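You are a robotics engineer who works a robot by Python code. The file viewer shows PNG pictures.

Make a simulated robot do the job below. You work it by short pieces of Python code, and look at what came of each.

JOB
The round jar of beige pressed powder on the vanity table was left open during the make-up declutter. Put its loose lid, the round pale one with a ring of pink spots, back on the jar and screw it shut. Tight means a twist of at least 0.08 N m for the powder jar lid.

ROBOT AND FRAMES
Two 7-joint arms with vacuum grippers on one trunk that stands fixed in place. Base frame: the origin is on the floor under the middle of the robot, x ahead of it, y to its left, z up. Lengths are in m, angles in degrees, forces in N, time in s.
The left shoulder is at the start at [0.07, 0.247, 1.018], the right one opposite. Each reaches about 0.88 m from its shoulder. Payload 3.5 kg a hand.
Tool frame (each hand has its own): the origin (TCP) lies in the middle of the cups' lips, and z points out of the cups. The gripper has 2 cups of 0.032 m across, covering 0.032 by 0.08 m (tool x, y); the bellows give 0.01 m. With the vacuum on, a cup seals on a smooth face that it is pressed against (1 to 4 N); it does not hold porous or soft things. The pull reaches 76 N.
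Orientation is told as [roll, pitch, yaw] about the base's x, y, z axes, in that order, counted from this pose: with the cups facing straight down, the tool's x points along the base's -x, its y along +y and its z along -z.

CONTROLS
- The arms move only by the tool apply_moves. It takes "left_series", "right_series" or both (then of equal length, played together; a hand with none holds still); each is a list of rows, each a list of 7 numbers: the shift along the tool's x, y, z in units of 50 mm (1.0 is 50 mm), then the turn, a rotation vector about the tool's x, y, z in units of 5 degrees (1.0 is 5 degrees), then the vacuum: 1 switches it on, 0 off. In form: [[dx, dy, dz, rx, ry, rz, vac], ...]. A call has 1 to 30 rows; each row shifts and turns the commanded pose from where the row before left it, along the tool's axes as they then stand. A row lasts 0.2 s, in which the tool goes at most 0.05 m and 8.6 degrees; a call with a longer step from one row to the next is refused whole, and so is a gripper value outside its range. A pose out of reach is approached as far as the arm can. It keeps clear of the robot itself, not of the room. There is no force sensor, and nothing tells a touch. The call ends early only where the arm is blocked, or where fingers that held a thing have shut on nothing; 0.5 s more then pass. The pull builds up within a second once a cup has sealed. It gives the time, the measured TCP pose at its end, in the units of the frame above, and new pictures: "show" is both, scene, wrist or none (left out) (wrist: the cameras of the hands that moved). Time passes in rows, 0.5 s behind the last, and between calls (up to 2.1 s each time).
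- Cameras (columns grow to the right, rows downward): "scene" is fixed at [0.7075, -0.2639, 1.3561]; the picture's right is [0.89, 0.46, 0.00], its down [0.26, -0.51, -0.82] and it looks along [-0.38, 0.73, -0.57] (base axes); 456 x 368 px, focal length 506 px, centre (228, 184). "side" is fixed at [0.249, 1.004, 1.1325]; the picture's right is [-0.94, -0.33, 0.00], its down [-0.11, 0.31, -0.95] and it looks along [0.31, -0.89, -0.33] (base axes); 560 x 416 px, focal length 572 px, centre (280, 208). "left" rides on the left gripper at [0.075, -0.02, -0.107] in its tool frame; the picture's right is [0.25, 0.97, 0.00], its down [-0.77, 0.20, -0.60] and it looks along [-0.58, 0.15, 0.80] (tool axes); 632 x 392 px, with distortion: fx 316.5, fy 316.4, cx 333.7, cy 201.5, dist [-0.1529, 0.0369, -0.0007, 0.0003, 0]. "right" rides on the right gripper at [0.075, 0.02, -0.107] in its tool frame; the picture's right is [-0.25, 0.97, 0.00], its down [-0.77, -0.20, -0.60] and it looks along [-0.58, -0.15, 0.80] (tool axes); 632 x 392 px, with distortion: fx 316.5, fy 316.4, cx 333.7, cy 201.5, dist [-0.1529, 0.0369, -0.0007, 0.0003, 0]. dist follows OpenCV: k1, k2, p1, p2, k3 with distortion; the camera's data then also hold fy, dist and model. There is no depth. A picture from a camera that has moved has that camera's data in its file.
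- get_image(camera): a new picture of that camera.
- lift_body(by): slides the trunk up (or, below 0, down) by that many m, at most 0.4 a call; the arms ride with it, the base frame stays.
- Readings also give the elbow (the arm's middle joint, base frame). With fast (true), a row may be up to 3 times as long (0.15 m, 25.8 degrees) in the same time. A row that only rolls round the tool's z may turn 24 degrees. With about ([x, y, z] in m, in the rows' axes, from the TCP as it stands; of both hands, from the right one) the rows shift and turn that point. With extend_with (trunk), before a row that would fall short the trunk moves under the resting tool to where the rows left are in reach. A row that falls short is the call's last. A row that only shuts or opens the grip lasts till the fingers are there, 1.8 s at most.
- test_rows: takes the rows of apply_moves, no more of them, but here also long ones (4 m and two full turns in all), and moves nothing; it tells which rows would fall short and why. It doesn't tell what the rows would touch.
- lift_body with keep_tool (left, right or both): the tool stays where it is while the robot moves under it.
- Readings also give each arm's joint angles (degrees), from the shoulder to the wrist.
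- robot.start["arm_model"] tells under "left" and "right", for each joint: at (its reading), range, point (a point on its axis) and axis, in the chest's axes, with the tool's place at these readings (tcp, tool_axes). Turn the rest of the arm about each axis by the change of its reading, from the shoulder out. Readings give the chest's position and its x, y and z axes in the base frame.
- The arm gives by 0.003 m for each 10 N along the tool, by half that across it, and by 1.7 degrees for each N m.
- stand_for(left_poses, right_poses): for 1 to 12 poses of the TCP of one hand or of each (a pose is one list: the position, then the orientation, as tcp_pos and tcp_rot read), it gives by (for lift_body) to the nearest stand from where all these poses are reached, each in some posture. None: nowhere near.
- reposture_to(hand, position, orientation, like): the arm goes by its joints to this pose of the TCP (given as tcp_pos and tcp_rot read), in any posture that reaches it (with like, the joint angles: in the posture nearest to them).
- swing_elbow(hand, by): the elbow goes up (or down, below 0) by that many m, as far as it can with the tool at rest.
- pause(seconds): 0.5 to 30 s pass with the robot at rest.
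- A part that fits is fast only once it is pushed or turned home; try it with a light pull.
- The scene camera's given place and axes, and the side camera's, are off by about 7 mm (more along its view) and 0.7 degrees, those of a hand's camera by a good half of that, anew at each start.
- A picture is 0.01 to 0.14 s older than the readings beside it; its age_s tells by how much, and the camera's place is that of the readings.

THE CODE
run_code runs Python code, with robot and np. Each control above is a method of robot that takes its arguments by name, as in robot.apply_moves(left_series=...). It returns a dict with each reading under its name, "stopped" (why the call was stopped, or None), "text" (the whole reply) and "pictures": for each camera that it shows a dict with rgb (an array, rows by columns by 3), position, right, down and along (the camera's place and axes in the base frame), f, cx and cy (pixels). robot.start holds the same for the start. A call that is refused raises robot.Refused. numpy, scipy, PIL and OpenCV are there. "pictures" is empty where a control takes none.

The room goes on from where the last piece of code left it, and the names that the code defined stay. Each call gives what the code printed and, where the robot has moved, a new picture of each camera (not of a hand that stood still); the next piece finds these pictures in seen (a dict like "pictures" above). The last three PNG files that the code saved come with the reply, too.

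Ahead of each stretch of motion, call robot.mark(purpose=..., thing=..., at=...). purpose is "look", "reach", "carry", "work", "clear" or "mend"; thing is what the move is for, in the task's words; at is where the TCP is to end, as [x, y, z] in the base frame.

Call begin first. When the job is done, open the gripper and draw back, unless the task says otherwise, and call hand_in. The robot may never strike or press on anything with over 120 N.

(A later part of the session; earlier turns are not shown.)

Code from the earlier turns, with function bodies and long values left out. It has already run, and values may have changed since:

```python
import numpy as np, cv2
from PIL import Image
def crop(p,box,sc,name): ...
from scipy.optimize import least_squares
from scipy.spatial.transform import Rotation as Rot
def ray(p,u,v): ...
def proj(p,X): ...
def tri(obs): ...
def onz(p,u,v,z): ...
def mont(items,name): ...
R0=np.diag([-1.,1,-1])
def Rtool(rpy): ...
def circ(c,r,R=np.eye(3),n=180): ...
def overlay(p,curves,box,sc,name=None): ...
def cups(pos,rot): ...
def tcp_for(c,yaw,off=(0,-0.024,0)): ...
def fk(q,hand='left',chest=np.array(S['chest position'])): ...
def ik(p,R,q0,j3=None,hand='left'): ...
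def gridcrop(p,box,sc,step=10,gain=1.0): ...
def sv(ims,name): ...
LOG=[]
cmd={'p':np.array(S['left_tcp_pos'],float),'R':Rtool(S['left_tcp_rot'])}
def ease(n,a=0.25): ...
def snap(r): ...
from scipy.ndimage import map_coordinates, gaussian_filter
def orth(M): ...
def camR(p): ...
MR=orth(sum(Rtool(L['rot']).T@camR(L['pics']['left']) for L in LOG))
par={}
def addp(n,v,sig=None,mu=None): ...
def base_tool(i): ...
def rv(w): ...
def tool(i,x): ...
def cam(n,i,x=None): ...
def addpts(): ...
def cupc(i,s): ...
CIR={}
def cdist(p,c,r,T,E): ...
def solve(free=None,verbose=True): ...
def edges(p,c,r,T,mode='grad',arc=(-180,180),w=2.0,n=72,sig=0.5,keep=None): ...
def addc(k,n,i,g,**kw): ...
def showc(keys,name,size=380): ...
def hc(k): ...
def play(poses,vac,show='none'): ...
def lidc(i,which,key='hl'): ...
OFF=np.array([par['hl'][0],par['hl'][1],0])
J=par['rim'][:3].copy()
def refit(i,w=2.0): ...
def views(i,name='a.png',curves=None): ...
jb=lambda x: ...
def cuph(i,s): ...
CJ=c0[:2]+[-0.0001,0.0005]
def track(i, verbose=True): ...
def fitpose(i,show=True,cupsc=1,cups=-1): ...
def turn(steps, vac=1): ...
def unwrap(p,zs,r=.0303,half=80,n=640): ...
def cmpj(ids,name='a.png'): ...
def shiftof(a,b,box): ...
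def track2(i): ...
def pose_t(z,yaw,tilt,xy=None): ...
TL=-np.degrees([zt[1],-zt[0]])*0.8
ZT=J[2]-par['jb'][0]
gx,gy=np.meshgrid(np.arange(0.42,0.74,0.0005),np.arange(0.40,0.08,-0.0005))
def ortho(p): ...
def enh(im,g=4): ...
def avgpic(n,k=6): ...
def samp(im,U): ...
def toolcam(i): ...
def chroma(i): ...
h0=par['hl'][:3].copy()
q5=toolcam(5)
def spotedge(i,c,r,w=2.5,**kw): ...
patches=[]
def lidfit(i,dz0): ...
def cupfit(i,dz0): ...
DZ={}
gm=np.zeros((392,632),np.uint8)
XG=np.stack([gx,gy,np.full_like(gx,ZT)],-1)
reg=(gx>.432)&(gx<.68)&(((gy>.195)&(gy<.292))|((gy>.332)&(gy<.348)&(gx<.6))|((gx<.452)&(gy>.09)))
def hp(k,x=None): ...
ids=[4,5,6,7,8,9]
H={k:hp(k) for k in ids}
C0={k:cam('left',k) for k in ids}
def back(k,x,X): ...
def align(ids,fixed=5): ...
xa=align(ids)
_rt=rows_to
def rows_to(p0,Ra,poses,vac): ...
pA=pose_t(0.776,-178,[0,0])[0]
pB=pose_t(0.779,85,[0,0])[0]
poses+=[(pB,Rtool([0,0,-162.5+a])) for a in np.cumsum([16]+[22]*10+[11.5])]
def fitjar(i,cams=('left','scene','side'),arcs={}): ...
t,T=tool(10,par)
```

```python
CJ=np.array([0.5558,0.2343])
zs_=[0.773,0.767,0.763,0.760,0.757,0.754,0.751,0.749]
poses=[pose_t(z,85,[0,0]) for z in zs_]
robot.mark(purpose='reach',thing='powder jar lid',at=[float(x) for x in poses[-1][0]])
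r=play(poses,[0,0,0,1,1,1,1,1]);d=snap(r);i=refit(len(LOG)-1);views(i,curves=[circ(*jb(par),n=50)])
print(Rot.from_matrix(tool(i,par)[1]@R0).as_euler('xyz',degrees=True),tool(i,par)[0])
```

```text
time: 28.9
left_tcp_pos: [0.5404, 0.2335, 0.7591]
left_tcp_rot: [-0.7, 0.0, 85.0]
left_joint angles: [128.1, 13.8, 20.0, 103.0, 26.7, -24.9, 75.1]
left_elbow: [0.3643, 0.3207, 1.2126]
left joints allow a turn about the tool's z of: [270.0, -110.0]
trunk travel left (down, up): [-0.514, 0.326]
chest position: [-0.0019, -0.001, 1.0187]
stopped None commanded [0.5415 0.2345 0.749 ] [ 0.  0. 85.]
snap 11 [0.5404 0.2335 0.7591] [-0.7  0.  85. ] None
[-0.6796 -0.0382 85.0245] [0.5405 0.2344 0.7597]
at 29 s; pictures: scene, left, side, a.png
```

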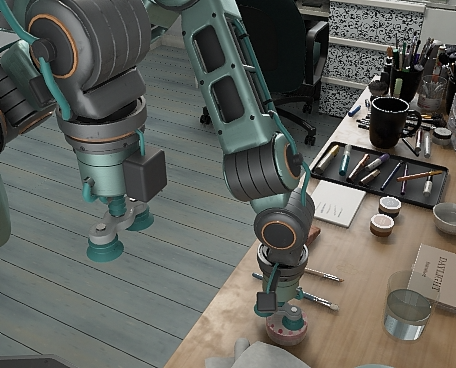

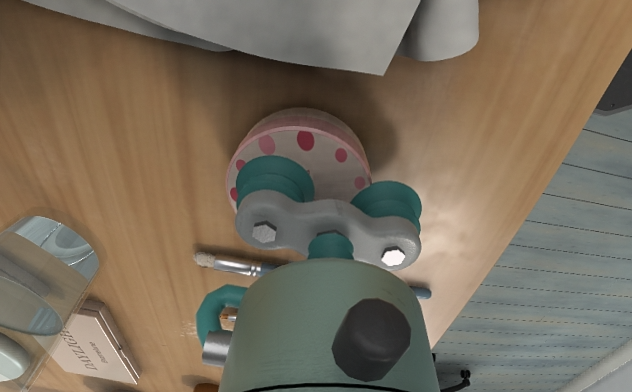

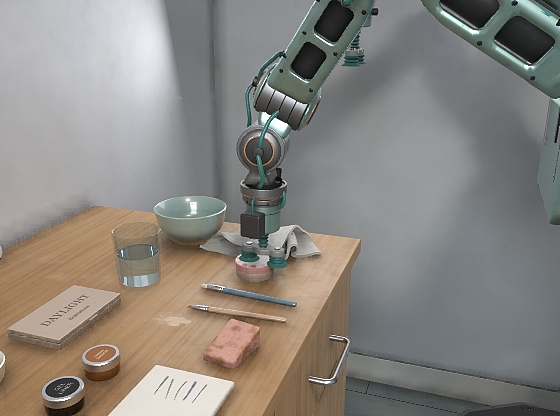

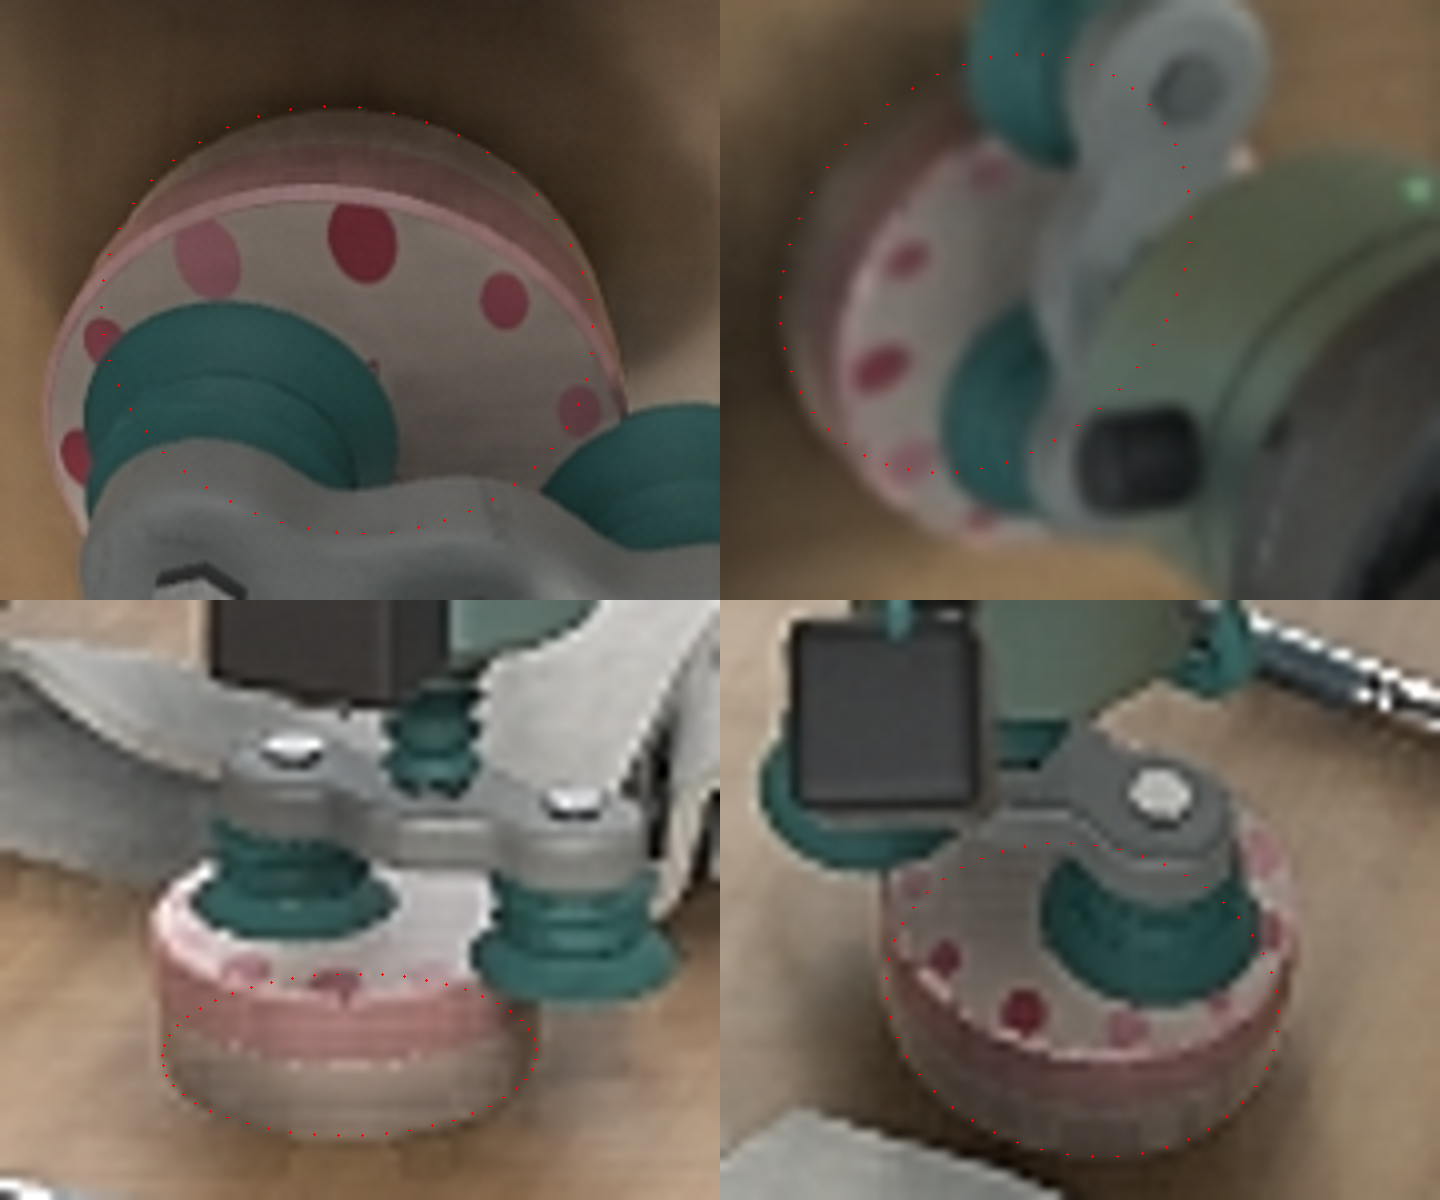

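```python
r=turn([(0,5)]+[(0,8.5)]*10)
d=snap(r);i=refit(len(LOG)-1);views(i,curves=[circ(*jb(par),n=50)])
def yaws(k):
    L=LOG[k];print(k,L['rot'],Rot.from_matrix(camR(L['pics']['left'])@MR.T@R0).as_euler('xyz',degrees=True),Rot.from_matrix(fk(L['r']['left_joint angles'])[1]@R0).as_euler('xyz',degrees=True),tool(k,par)[0])
yaws(11);yaws(i)
```

```text
time: 31.6
left_tcp_pos: [0.5541, 0.2482, 0.7555]
left_tcp_rot: [-0.6, -0.3, -4.8]
left_joint angles: [129.3, 4.3, 4.6, 100.3, 6.6, -28.8, -8.4]
left_elbow: [0.3663, 0.268, 1.2215]
left joints allow a turn about the tool's z of: [180.0, -200.0]
trunk travel left (down, up): [-0.514, 0.326]
chest position: [-0.0016, -0.0009, 1.0186]
stopped None commanded [0.556  0.2486 0.749 ] [ 0.  0. -5.]
snap 12 [0.5541 0.2482 0.7555] [-0.6 -0.3 -4.8] None
11 [-0.7  0.  85. ] [-0.6593 -0.0763 85.0489] [-0.5088 -0.0417 85.106 ] [0.5405 0.2344 0.7597]
12 [-0.6 -0.3 -4.8] [-0.4782 -0.1955 -4.7323] [-0.4705 -0.2395 -4.7832] [0.5544 0.2486 0.7559]
at 32 s; pictures: scene, left, side, a.png
```

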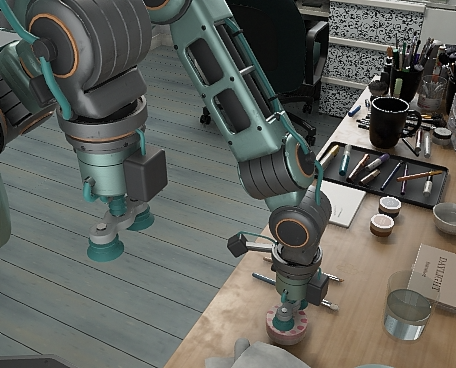

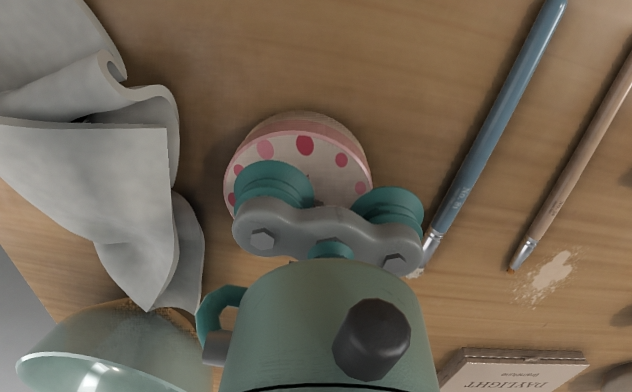

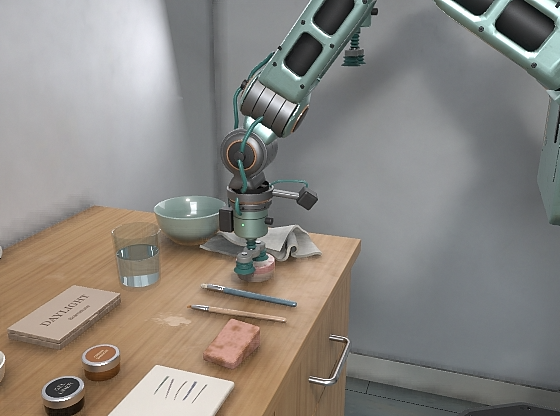

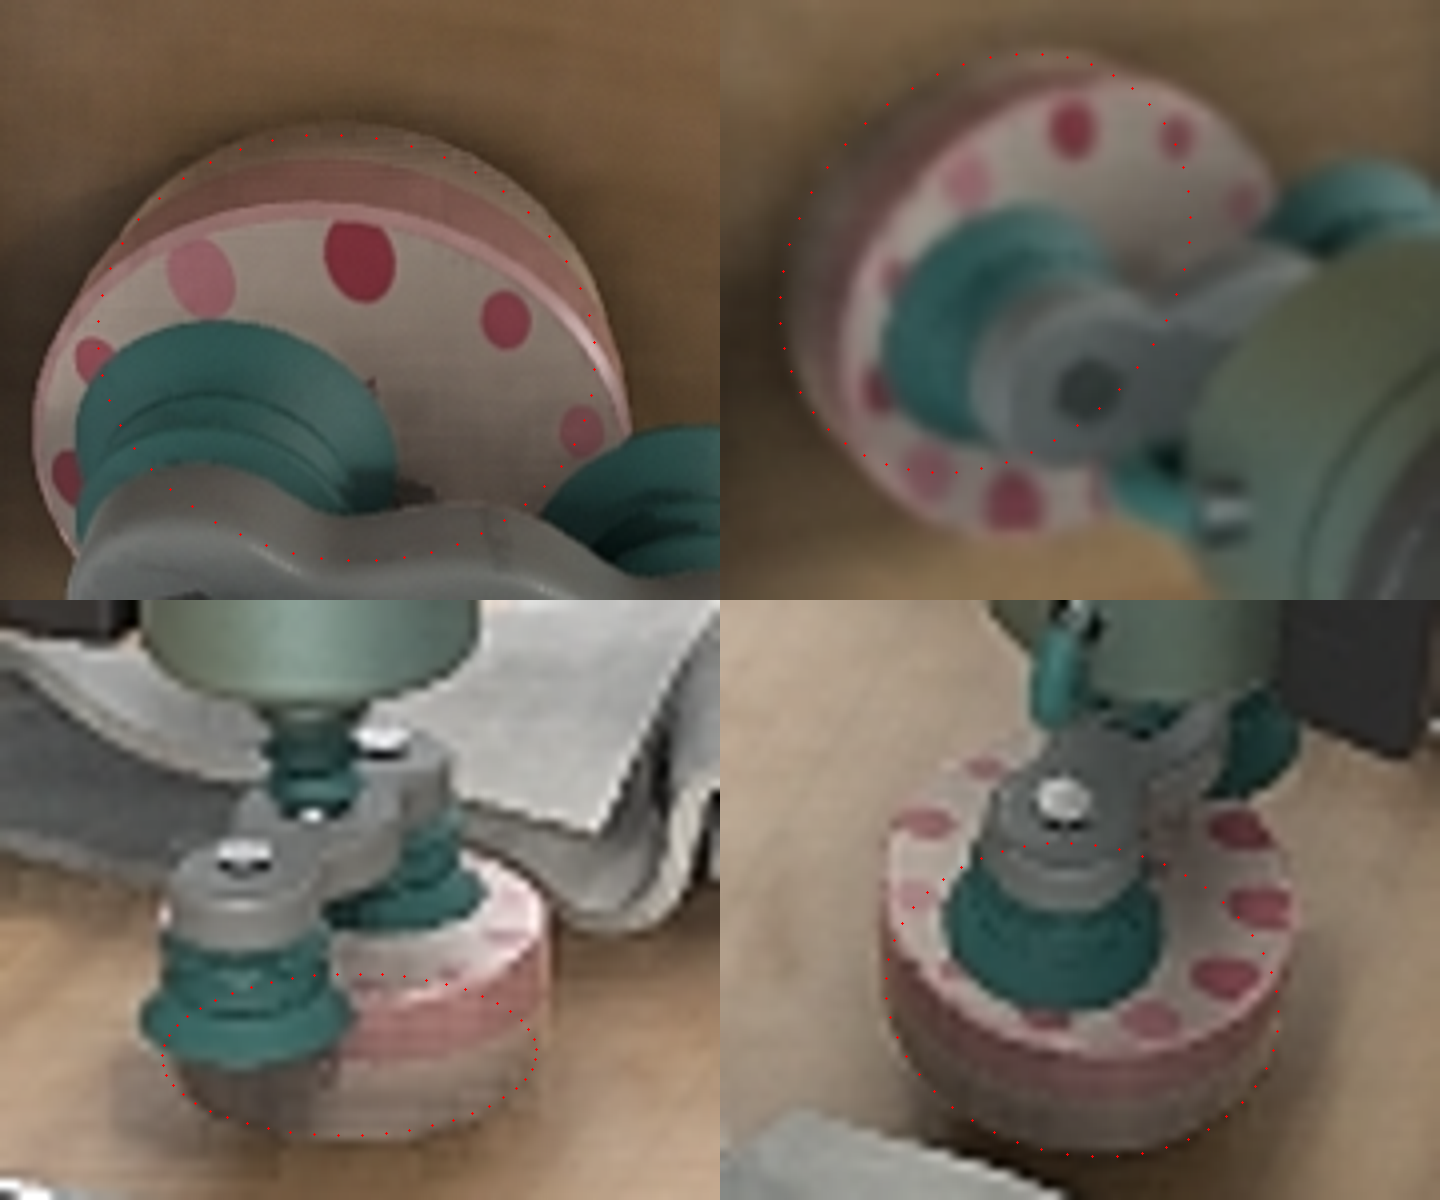

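```python
reg=reg&(np.hypot(gx-J[0],gy-J[1])>0.042)
ids=[4,5,6,7,8,9,10,11,12];H={k:hp(k) for k in ids};C0={k:cam('left',k) for k in ids}
xa=align(ids)
cy={4:152,5:160,6:160,7:-80,8:-99.99,9:-178,10:85,11:85,12:-5};g0={4:0,5:0,6:0,7:-.002,8:-.003,9:-.005,10:.002,11:-.0043,12:-.008}
for k in ids:
    t,T=tool(k,xa);cz=cupfit(k,g0[k])-.0004;e=Rot.from_matrix(T@R0).as_euler('xyz',degrees=True)
    print(k,t,e,'lag',round(e[2]-cy[k],3),'bellows',round(cz*1000,2),'lid top',t+T@[h0[0],h0[1],cz])
# lid top above the jar's foot, from each hand picture alone
for k in (6,7,8,9,11,12):
    q=toolcam(k);t,T=tool(k,xa);cz=cupfit(k,g0[k])-.0004;v=np.array([h0[0],h0[1],.025]);I=np.eye(3);dn=T.T@[0,0,-1]
    for w in(3.5,1.5):
        Et=edges(q,np.r_[v[:2],cz],.0304,I,mode='red',arc=(-70,70),w=w);Eb=edges(q,np.r_[v[:2],cz]+dn*v[2],.0296,T.T,mode='grad',arc=(-35,35),w=w)
        v=least_squares(lambda v:np.r_[cdist(q,np.r_[v[:2],cz],.0304,I,Et),cdist(q,np.r_[v[:2],cz]+dn*v[2],.0296,T.T,Eb)],v,x_scale=.001,loss='soft_l1',f_scale=.3).x
    print(k,v*1000)
cmpj([9,10,11,12])
```

```text
4 [0.545  0.2678 0.8214] [ -0.2686   0.0395 151.8831] lag -0.117 bellows -1.99 lid top [0.5509 0.2807 0.8234]
5 [0.5518 0.2197 0.7765] [ -0.0043  -0.0938 160.1046] lag 0.105 bellows -1.83 lid top [0.5558 0.2334 0.7783]
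6 [0.5514 0.2217 0.7657] [ -0.0274   0.0687 160.0435] lag 0.043 bellows -2.0 lid top [0.5554 0.2354 0.7677]
7 [0.5709 0.2376 0.7626] [ -1.2409  -0.3943 -79.9151] lag 0.085 bellows -3.94 lid top [0.5572 0.2342 0.7668]
8 [0.5704 0.2321 0.761 ] [  -0.2534    0.0807 -100.0101] lag -0.02 bellows -5.02 lid top [0.5562 0.2336 0.7661]
9 [0.5577 0.2193 0.7586] [  -0.4023    0.5998 -177.8676] lag 0.132 bellows -6.79 lid top [0.5562 0.2334 0.7654]
10 [0.5419 0.2363 0.7782] [ 0.1725  0.3001 85.0817] lag 0.082 bellows 0.24 lid top [0.5562 0.236  0.7779]
11 [0.5422 0.2357 0.7591] [-0.6023  0.0923 85.1138] lag 0.114 bellows -6.36 lid top [0.5564 0.2354 0.7656]
12 [0.5565 0.2488 0.7556] [-0.5434 -0.2437 -4.3931] lag 0.607 bellows -9.95 lid top [0.5563 0.2346 0.7657]
6 [ -1.017  -14.5186  27.3673]
7 [ -0.9954 -14.6472  25.297 ]
8 [ -0.9687 -14.4622  25.4563]
9 [ -1.4553 -14.4941  26.266 ]
11 [ -0.7482 -14.0836  25.1198]
12 [ -0.7639 -14.2239  24.8855]
at 32 s; pictures: a.png
```

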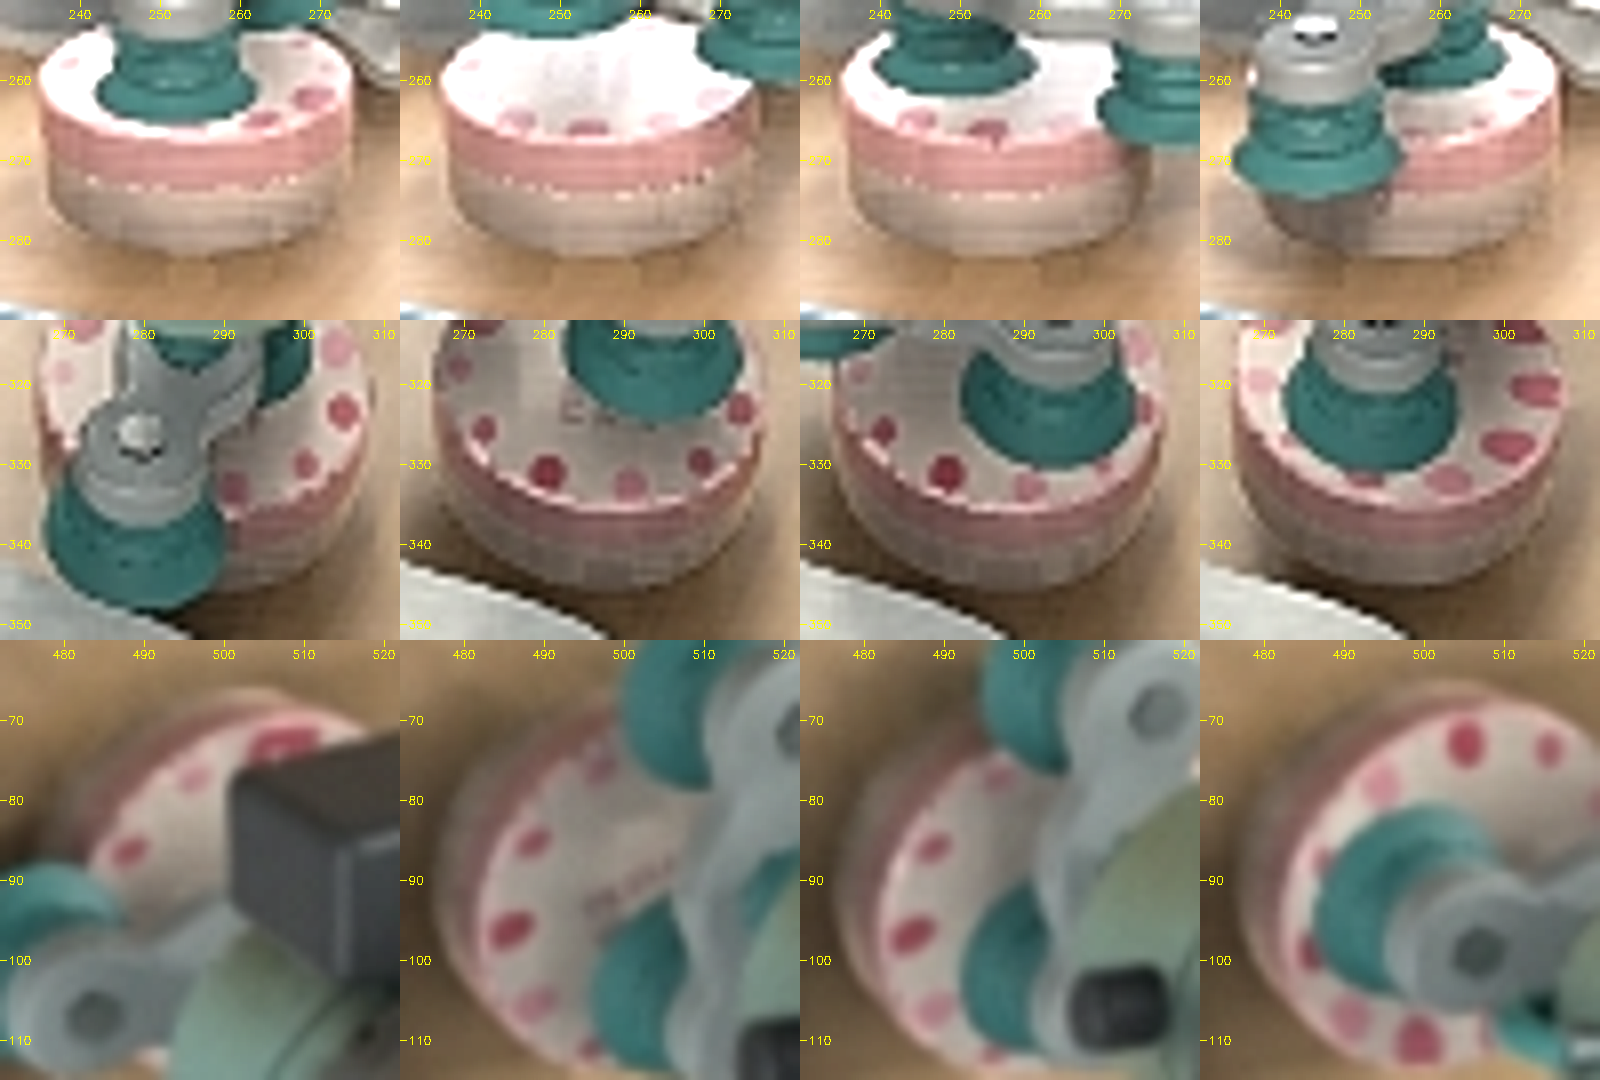

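```python
r=turn([(0.0005,5),(0.0005,8.5)]+[(0,8.5)]*12)
d=snap(r);i=refit(len(LOG)-1);views(i,curves=[circ(*jb(par),n=50)]);yaws(i)
ids=[5,6,7,8,9,10,11,12,13];H[13]=hp(13);C0[13]=cam('left',13);cy[13]=-120.5;g0[13]=-.008
xa=align(ids)
for k in ids:
    t,T=tool(k,xa);cz=cupfit(k,g0[k])-.0004;e=Rot.from_matrix(T@R0).as_euler('xyz',degrees=True)
    print(k,t,e,'lag',round(e[2]-cy[k],3),'bellows',round(cz*1000,2),'lid top',t+T@[h0[0],h0[1],cz])
```

```text
time: 34.8
left_tcp_pos: [0.5676, 0.227, 0.7535]
left_tcp_rot: [-0.5, -0.1, -120.0]
left_joint angles: [126.5, -12.3, -13.6, 96.0, -21.0, -30.5, -107.6]
left_elbow: [0.374, 0.1787, 1.2018]
left joints allow a turn about the tool's z of: [70.0, -320.0]
trunk travel left (down, up): [-0.514, 0.326]
chest position: [-0.0011, -0.0014, 1.0184]
stopped None commanded [0.5686 0.228  0.748 ] [   0.     0.  -120.5]
snap 13 [0.5676 0.227  0.7535] [  -0.5   -0.1 -120. ] None
13 [  -0.5   -0.1 -120. ] [  -0.4523    0.0147 -120.0292] [  -0.5405   -0.0505 -120.061 ] [0.5678 0.2277 0.7544]
5 [0.5518 0.2197 0.7765] [ -0.0043  -0.0938 160.1046] lag 0.105 bellows -1.83 lid top [0.5558 0.2334 0.7783]
6 [0.5514 0.2216 0.7657] [ -0.0431   0.0623 160.0114] lag 0.011 bellows -2.0 lid top [0.5553 0.2353 0.7677]
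7 [0.5708 0.2373 0.7625] [ -1.1972  -0.3551 -79.9923] lag 0.008 bellows -3.94 lid top [0.5571 0.234  0.7668]
8 [0.5703 0.2317 0.7609] [  -0.2369    0.1294 -100.0798] lag -0.09 bellows -5.02 lid top [0.5561 0.2333 0.766 ]
9 [0.5577 0.2191 0.7585] [  -0.4195    0.5845 -177.8967] lag 0.103 bellows -6.79 lid top [0.5561 0.2332 0.7653]
10 [0.5419 0.2359 0.7782] [ 0.156   0.2486 84.9983] lag -0.002 bellows 0.24 lid top [0.5561 0.2356 0.7779]
11 [0.5421 0.2354 0.7591] [-0.6172  0.0529 85.0377] lag 0.038 bellows -6.36 lid top [0.5563 0.2351 0.7656]
12 [0.5564 0.2487 0.7556] [-0.5409 -0.2464 -4.4297] lag 0.57 bellows -9.95 lid top [0.5563 0.2345 0.7657]
13 [0.5694 0.2272 0.7544] [  -0.4874    0.1498 -119.6325] lag 0.867 bellows -10.85 lid top [0.5566 0.2333 0.7654]
at 35 s; pictures: scene, left, side, a.png
```

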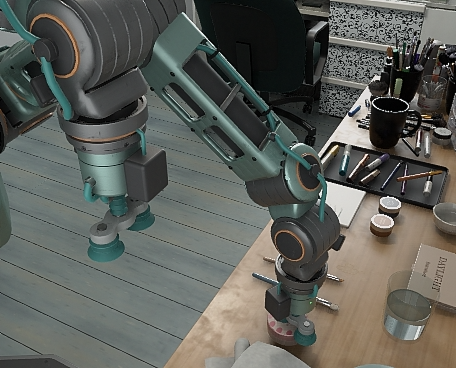

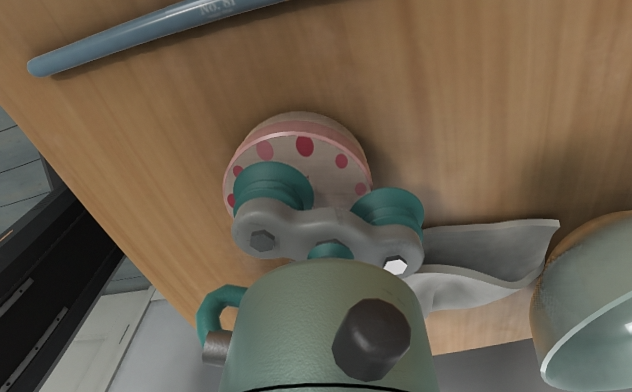

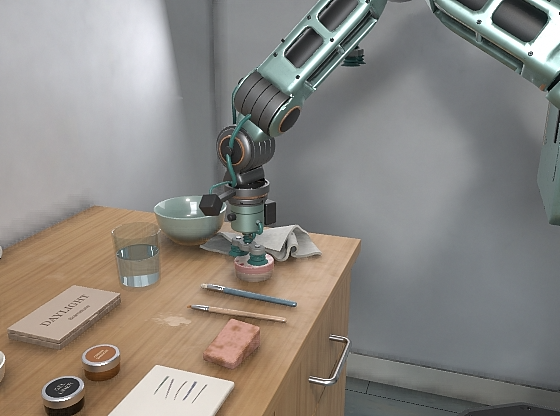

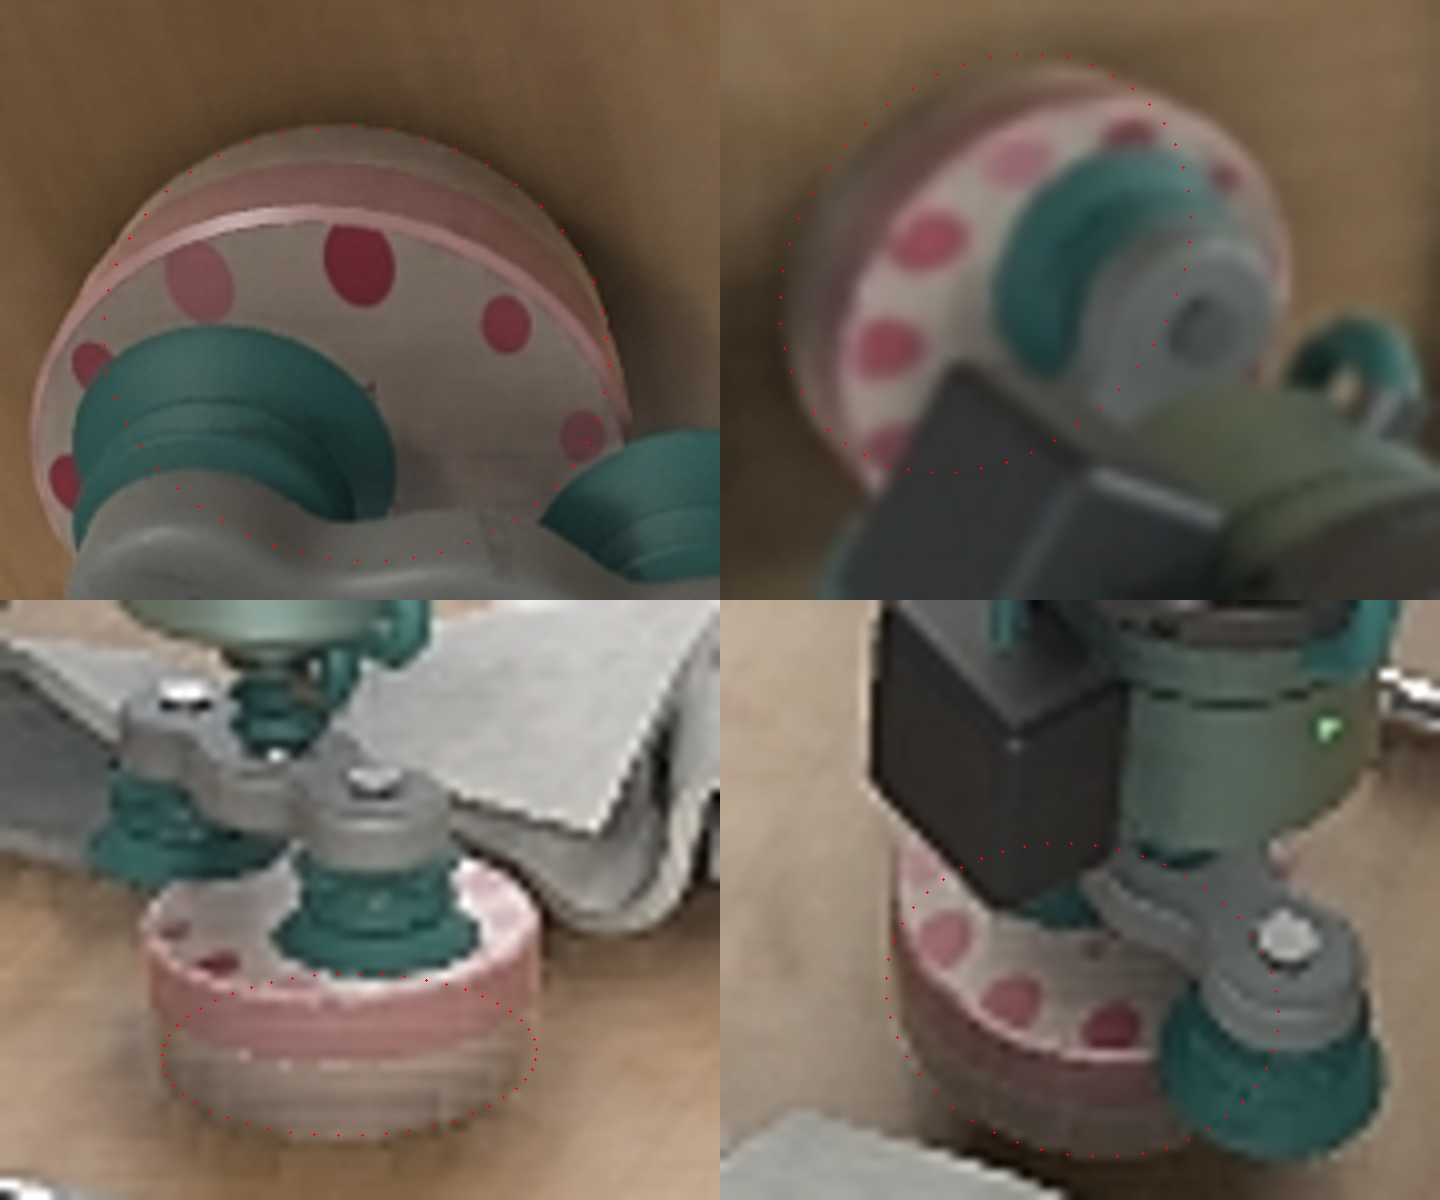

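```python
poses=[pose_t(z,-120.5,[0,0]) for z in(0.753,0.759,0.764,0.768)]
robot.mark(purpose='work',thing='powder jar lid',at=[float(x) for x in poses[-1][0]])
r=play(poses,1);d=snap(r);i=refit(len(LOG)-1);views(i,curves=[circ(*jb(par),n=50)]);yaws(i)
```

```text
time: 35.8
left_tcp_pos: [0.5673, 0.2283, 0.7673]
left_tcp_rot: [-0.7, -0.4, -120.4]
left_joint angles: [128.2, -12.4, -13.7, 96.6, -21.6, -31.9, -107.8]
left_elbow: [0.3616, 0.1745, 1.2083]
left joints allow a turn about the tool's z of: [70.0, -320.0]
trunk travel left (down, up): [-0.514, 0.326]
chest position: [-0.0006, -0.0007, 1.0179]
stopped None commanded [0.5686 0.228  0.768 ] [   0.     0.  -120.5]
snap 14 [0.5673 0.2283 0.7673] [  -0.7   -0.4 -120.4] None
14 [  -0.7   -0.4 -120.4] [  -0.6824   -0.301  -120.2777] [  -0.7979   -0.2603 -120.3958] [0.5678 0.2282 0.7674]
at 36 s; pictures: scene, left, side, a.png
```

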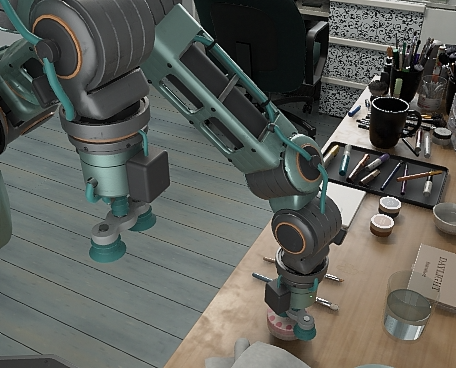

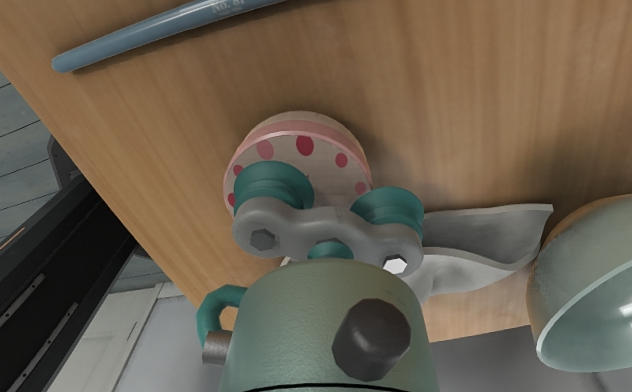

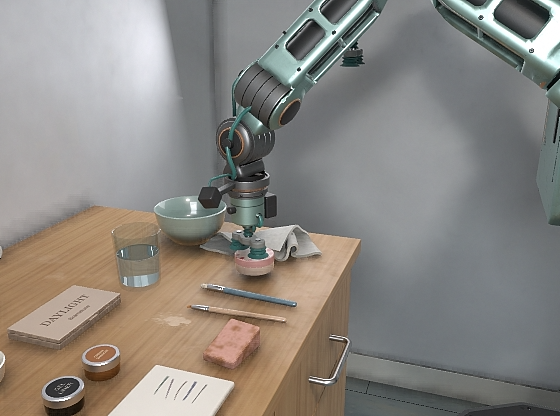

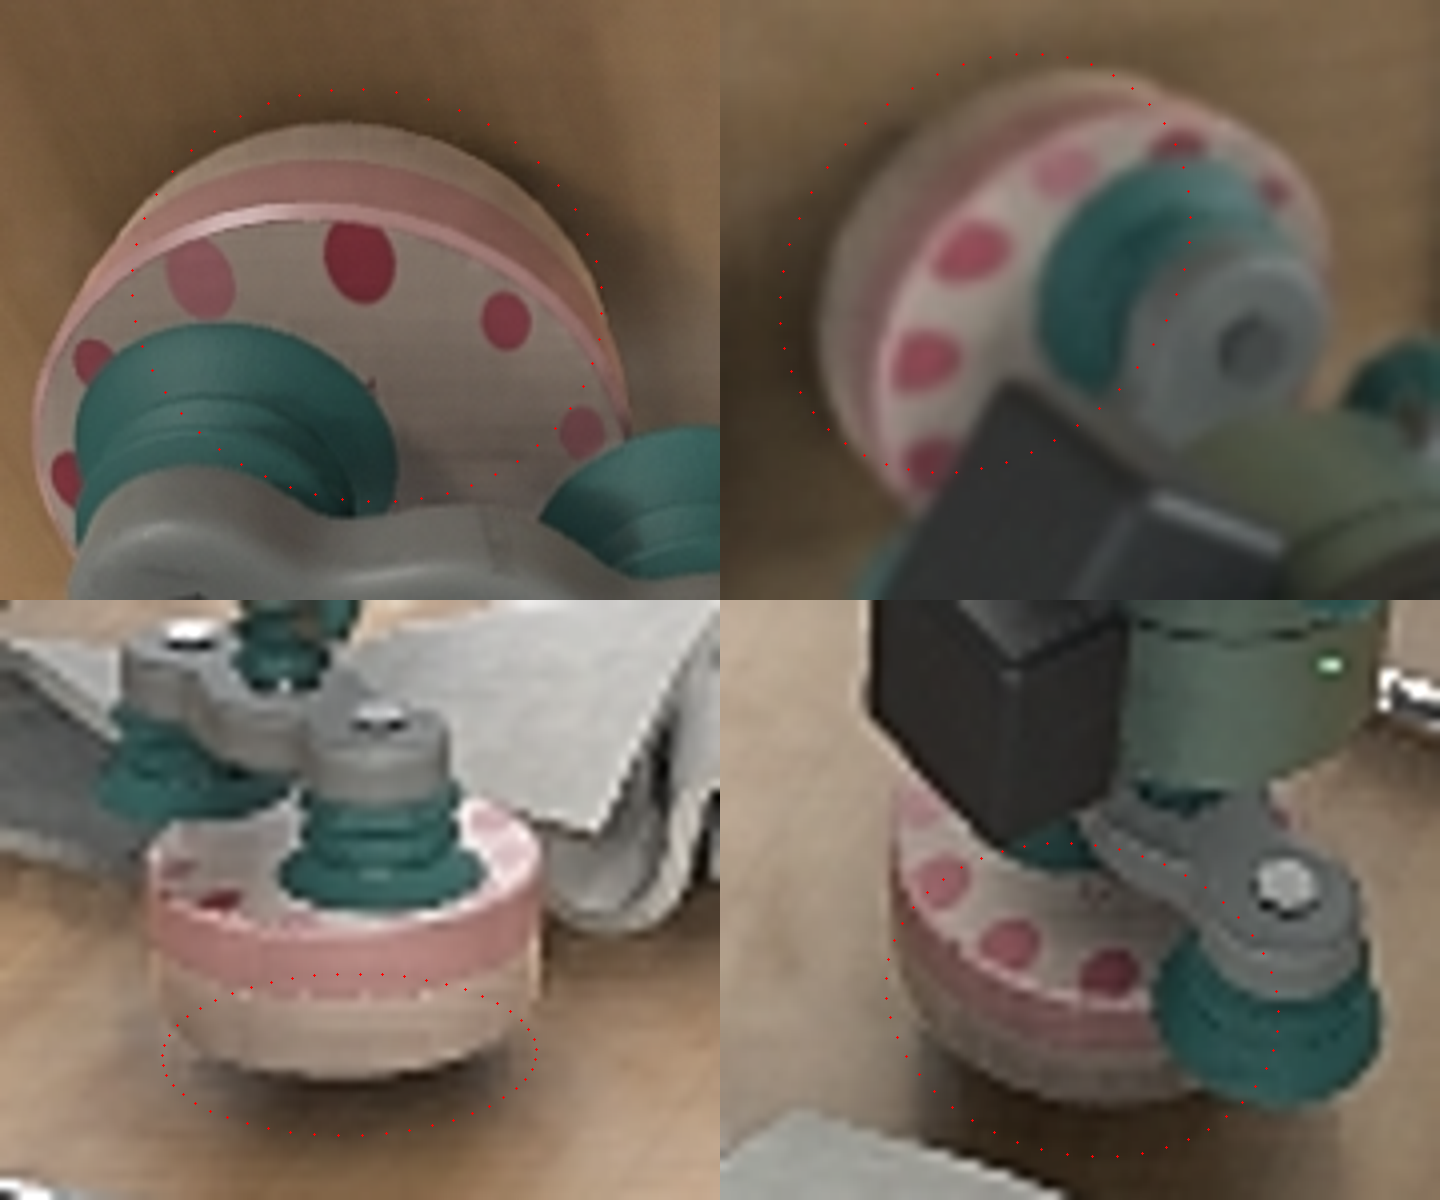

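```python
poses=[pose_t(z,-120.5,[0,0]) for z in(0.764,0.760,0.757,0.755)]
robot.mark(purpose='carry',thing='powder jar',at=[float(x) for x in poses[-1][0]])
r=play(poses,1)
pa,Ra=poses[-1]
poses=[(pa+np.array(dd),Ra) for dd in[(0,0,0),(0,0,.005),(0,0,.014),(0,0,.032),(-.004,.003,.06),(-.016,.012,.095),(-.036,.028,.125),(-.058,.045,.145),(-.07,.055,.152)]]
robot.mark(purpose='clear',thing='powder jar lid',at=[float(x) for x in poses[-1][0]])
r=play(poses,0);d=snap(r);i=refit(len(LOG)-1);views(i,curves=[circ(*jb(par),n=50)])
Image.fromarray(np.vstack([np.hstack([np.pad(LOG[k]['pics']['scene']['rgb'],((0,48),(0,0),(0,0))),LOG[k]['pics']['side']['rgb'],np.pad(LOG[k]['pics']['right']['rgb'],((0,24),(0,0),(0,0)))]) for k in(0,i)])).save('b.png')
```

```text
time: 36.8
left_tcp_pos: [0.5677, 0.227, 0.7562]
left_tcp_rot: [-0.6, -0.4, -120.4]
left_joint angles: [126.8, -12.4, -13.7, 96.1, -21.4, -30.8, -107.8]
left_elbow: [0.3718, 0.1812, 1.2055]
left joints allow a turn about the tool's z of: [70.0, -320.0]
trunk travel left (down, up): [-0.514, 0.326]
chest position: [-0.0009, -0.0009, 1.018]
stopped None commanded [0.5686 0.228  0.755 ] [   0.     0.  -120.5]
time: 39.7
left_tcp_pos: [0.4986, 0.2814, 0.9064]
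left_tcp_rot: [0.2, -0.1, -120.5]
left_joint angles: [151.0, -10.8, -20.1, 111.8, -25.2, -40.4, -116.6]
left_elbow: [0.2657, 0.1896, 1.3142]
left joints allow a turn about the tool's z of: [50.0, -310.0]
trunk travel left (down, up): [-0.514, 0.326]
chest position: [-0.0007, -0.0006, 1.0177]
stopped None commanded [0.4986 0.283  0.907 ] [   0.     0.  -120.5]
snap 15 [0.4986 0.2814 0.9064] [   0.2   -0.1 -120.5] None
at 40 s; pictures: scene, left, side, a.png, b.png
```

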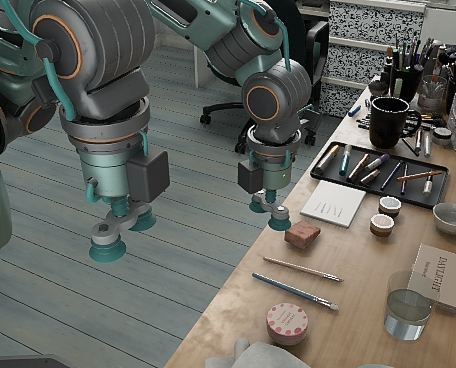

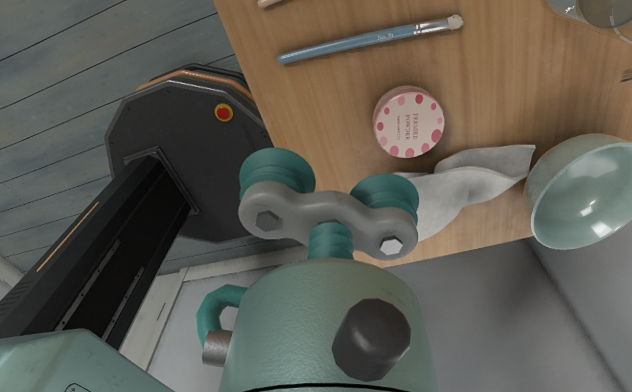

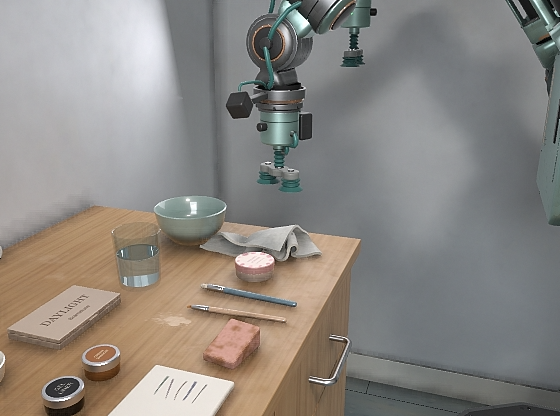

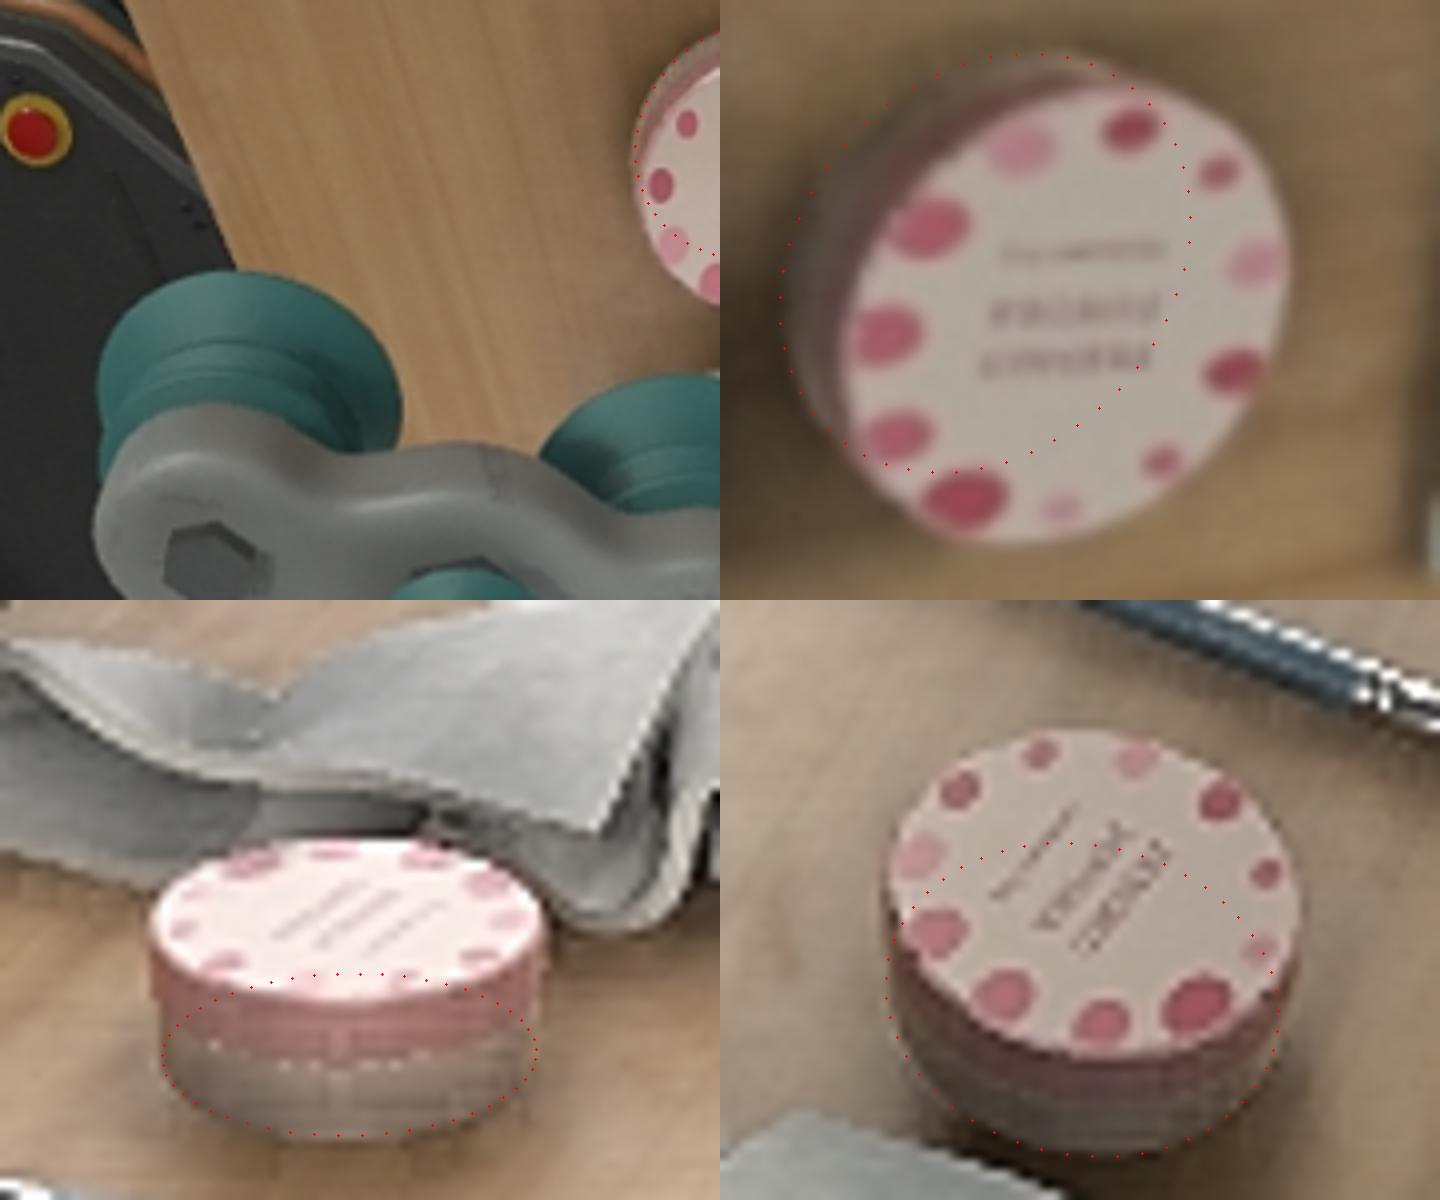

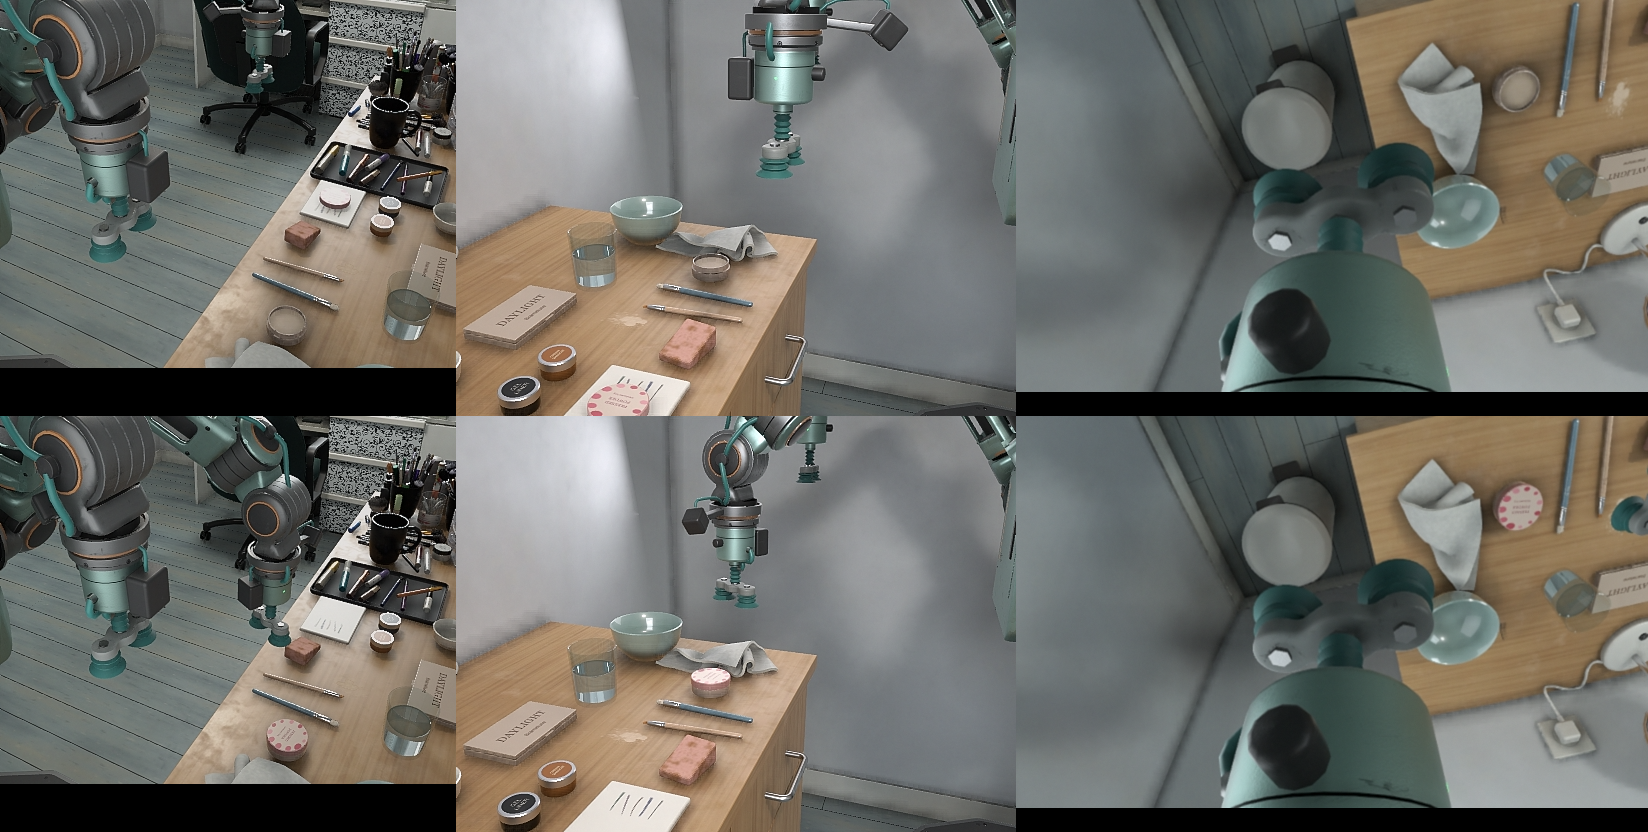

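Request:
hand_in()

```text
Handed in.
```

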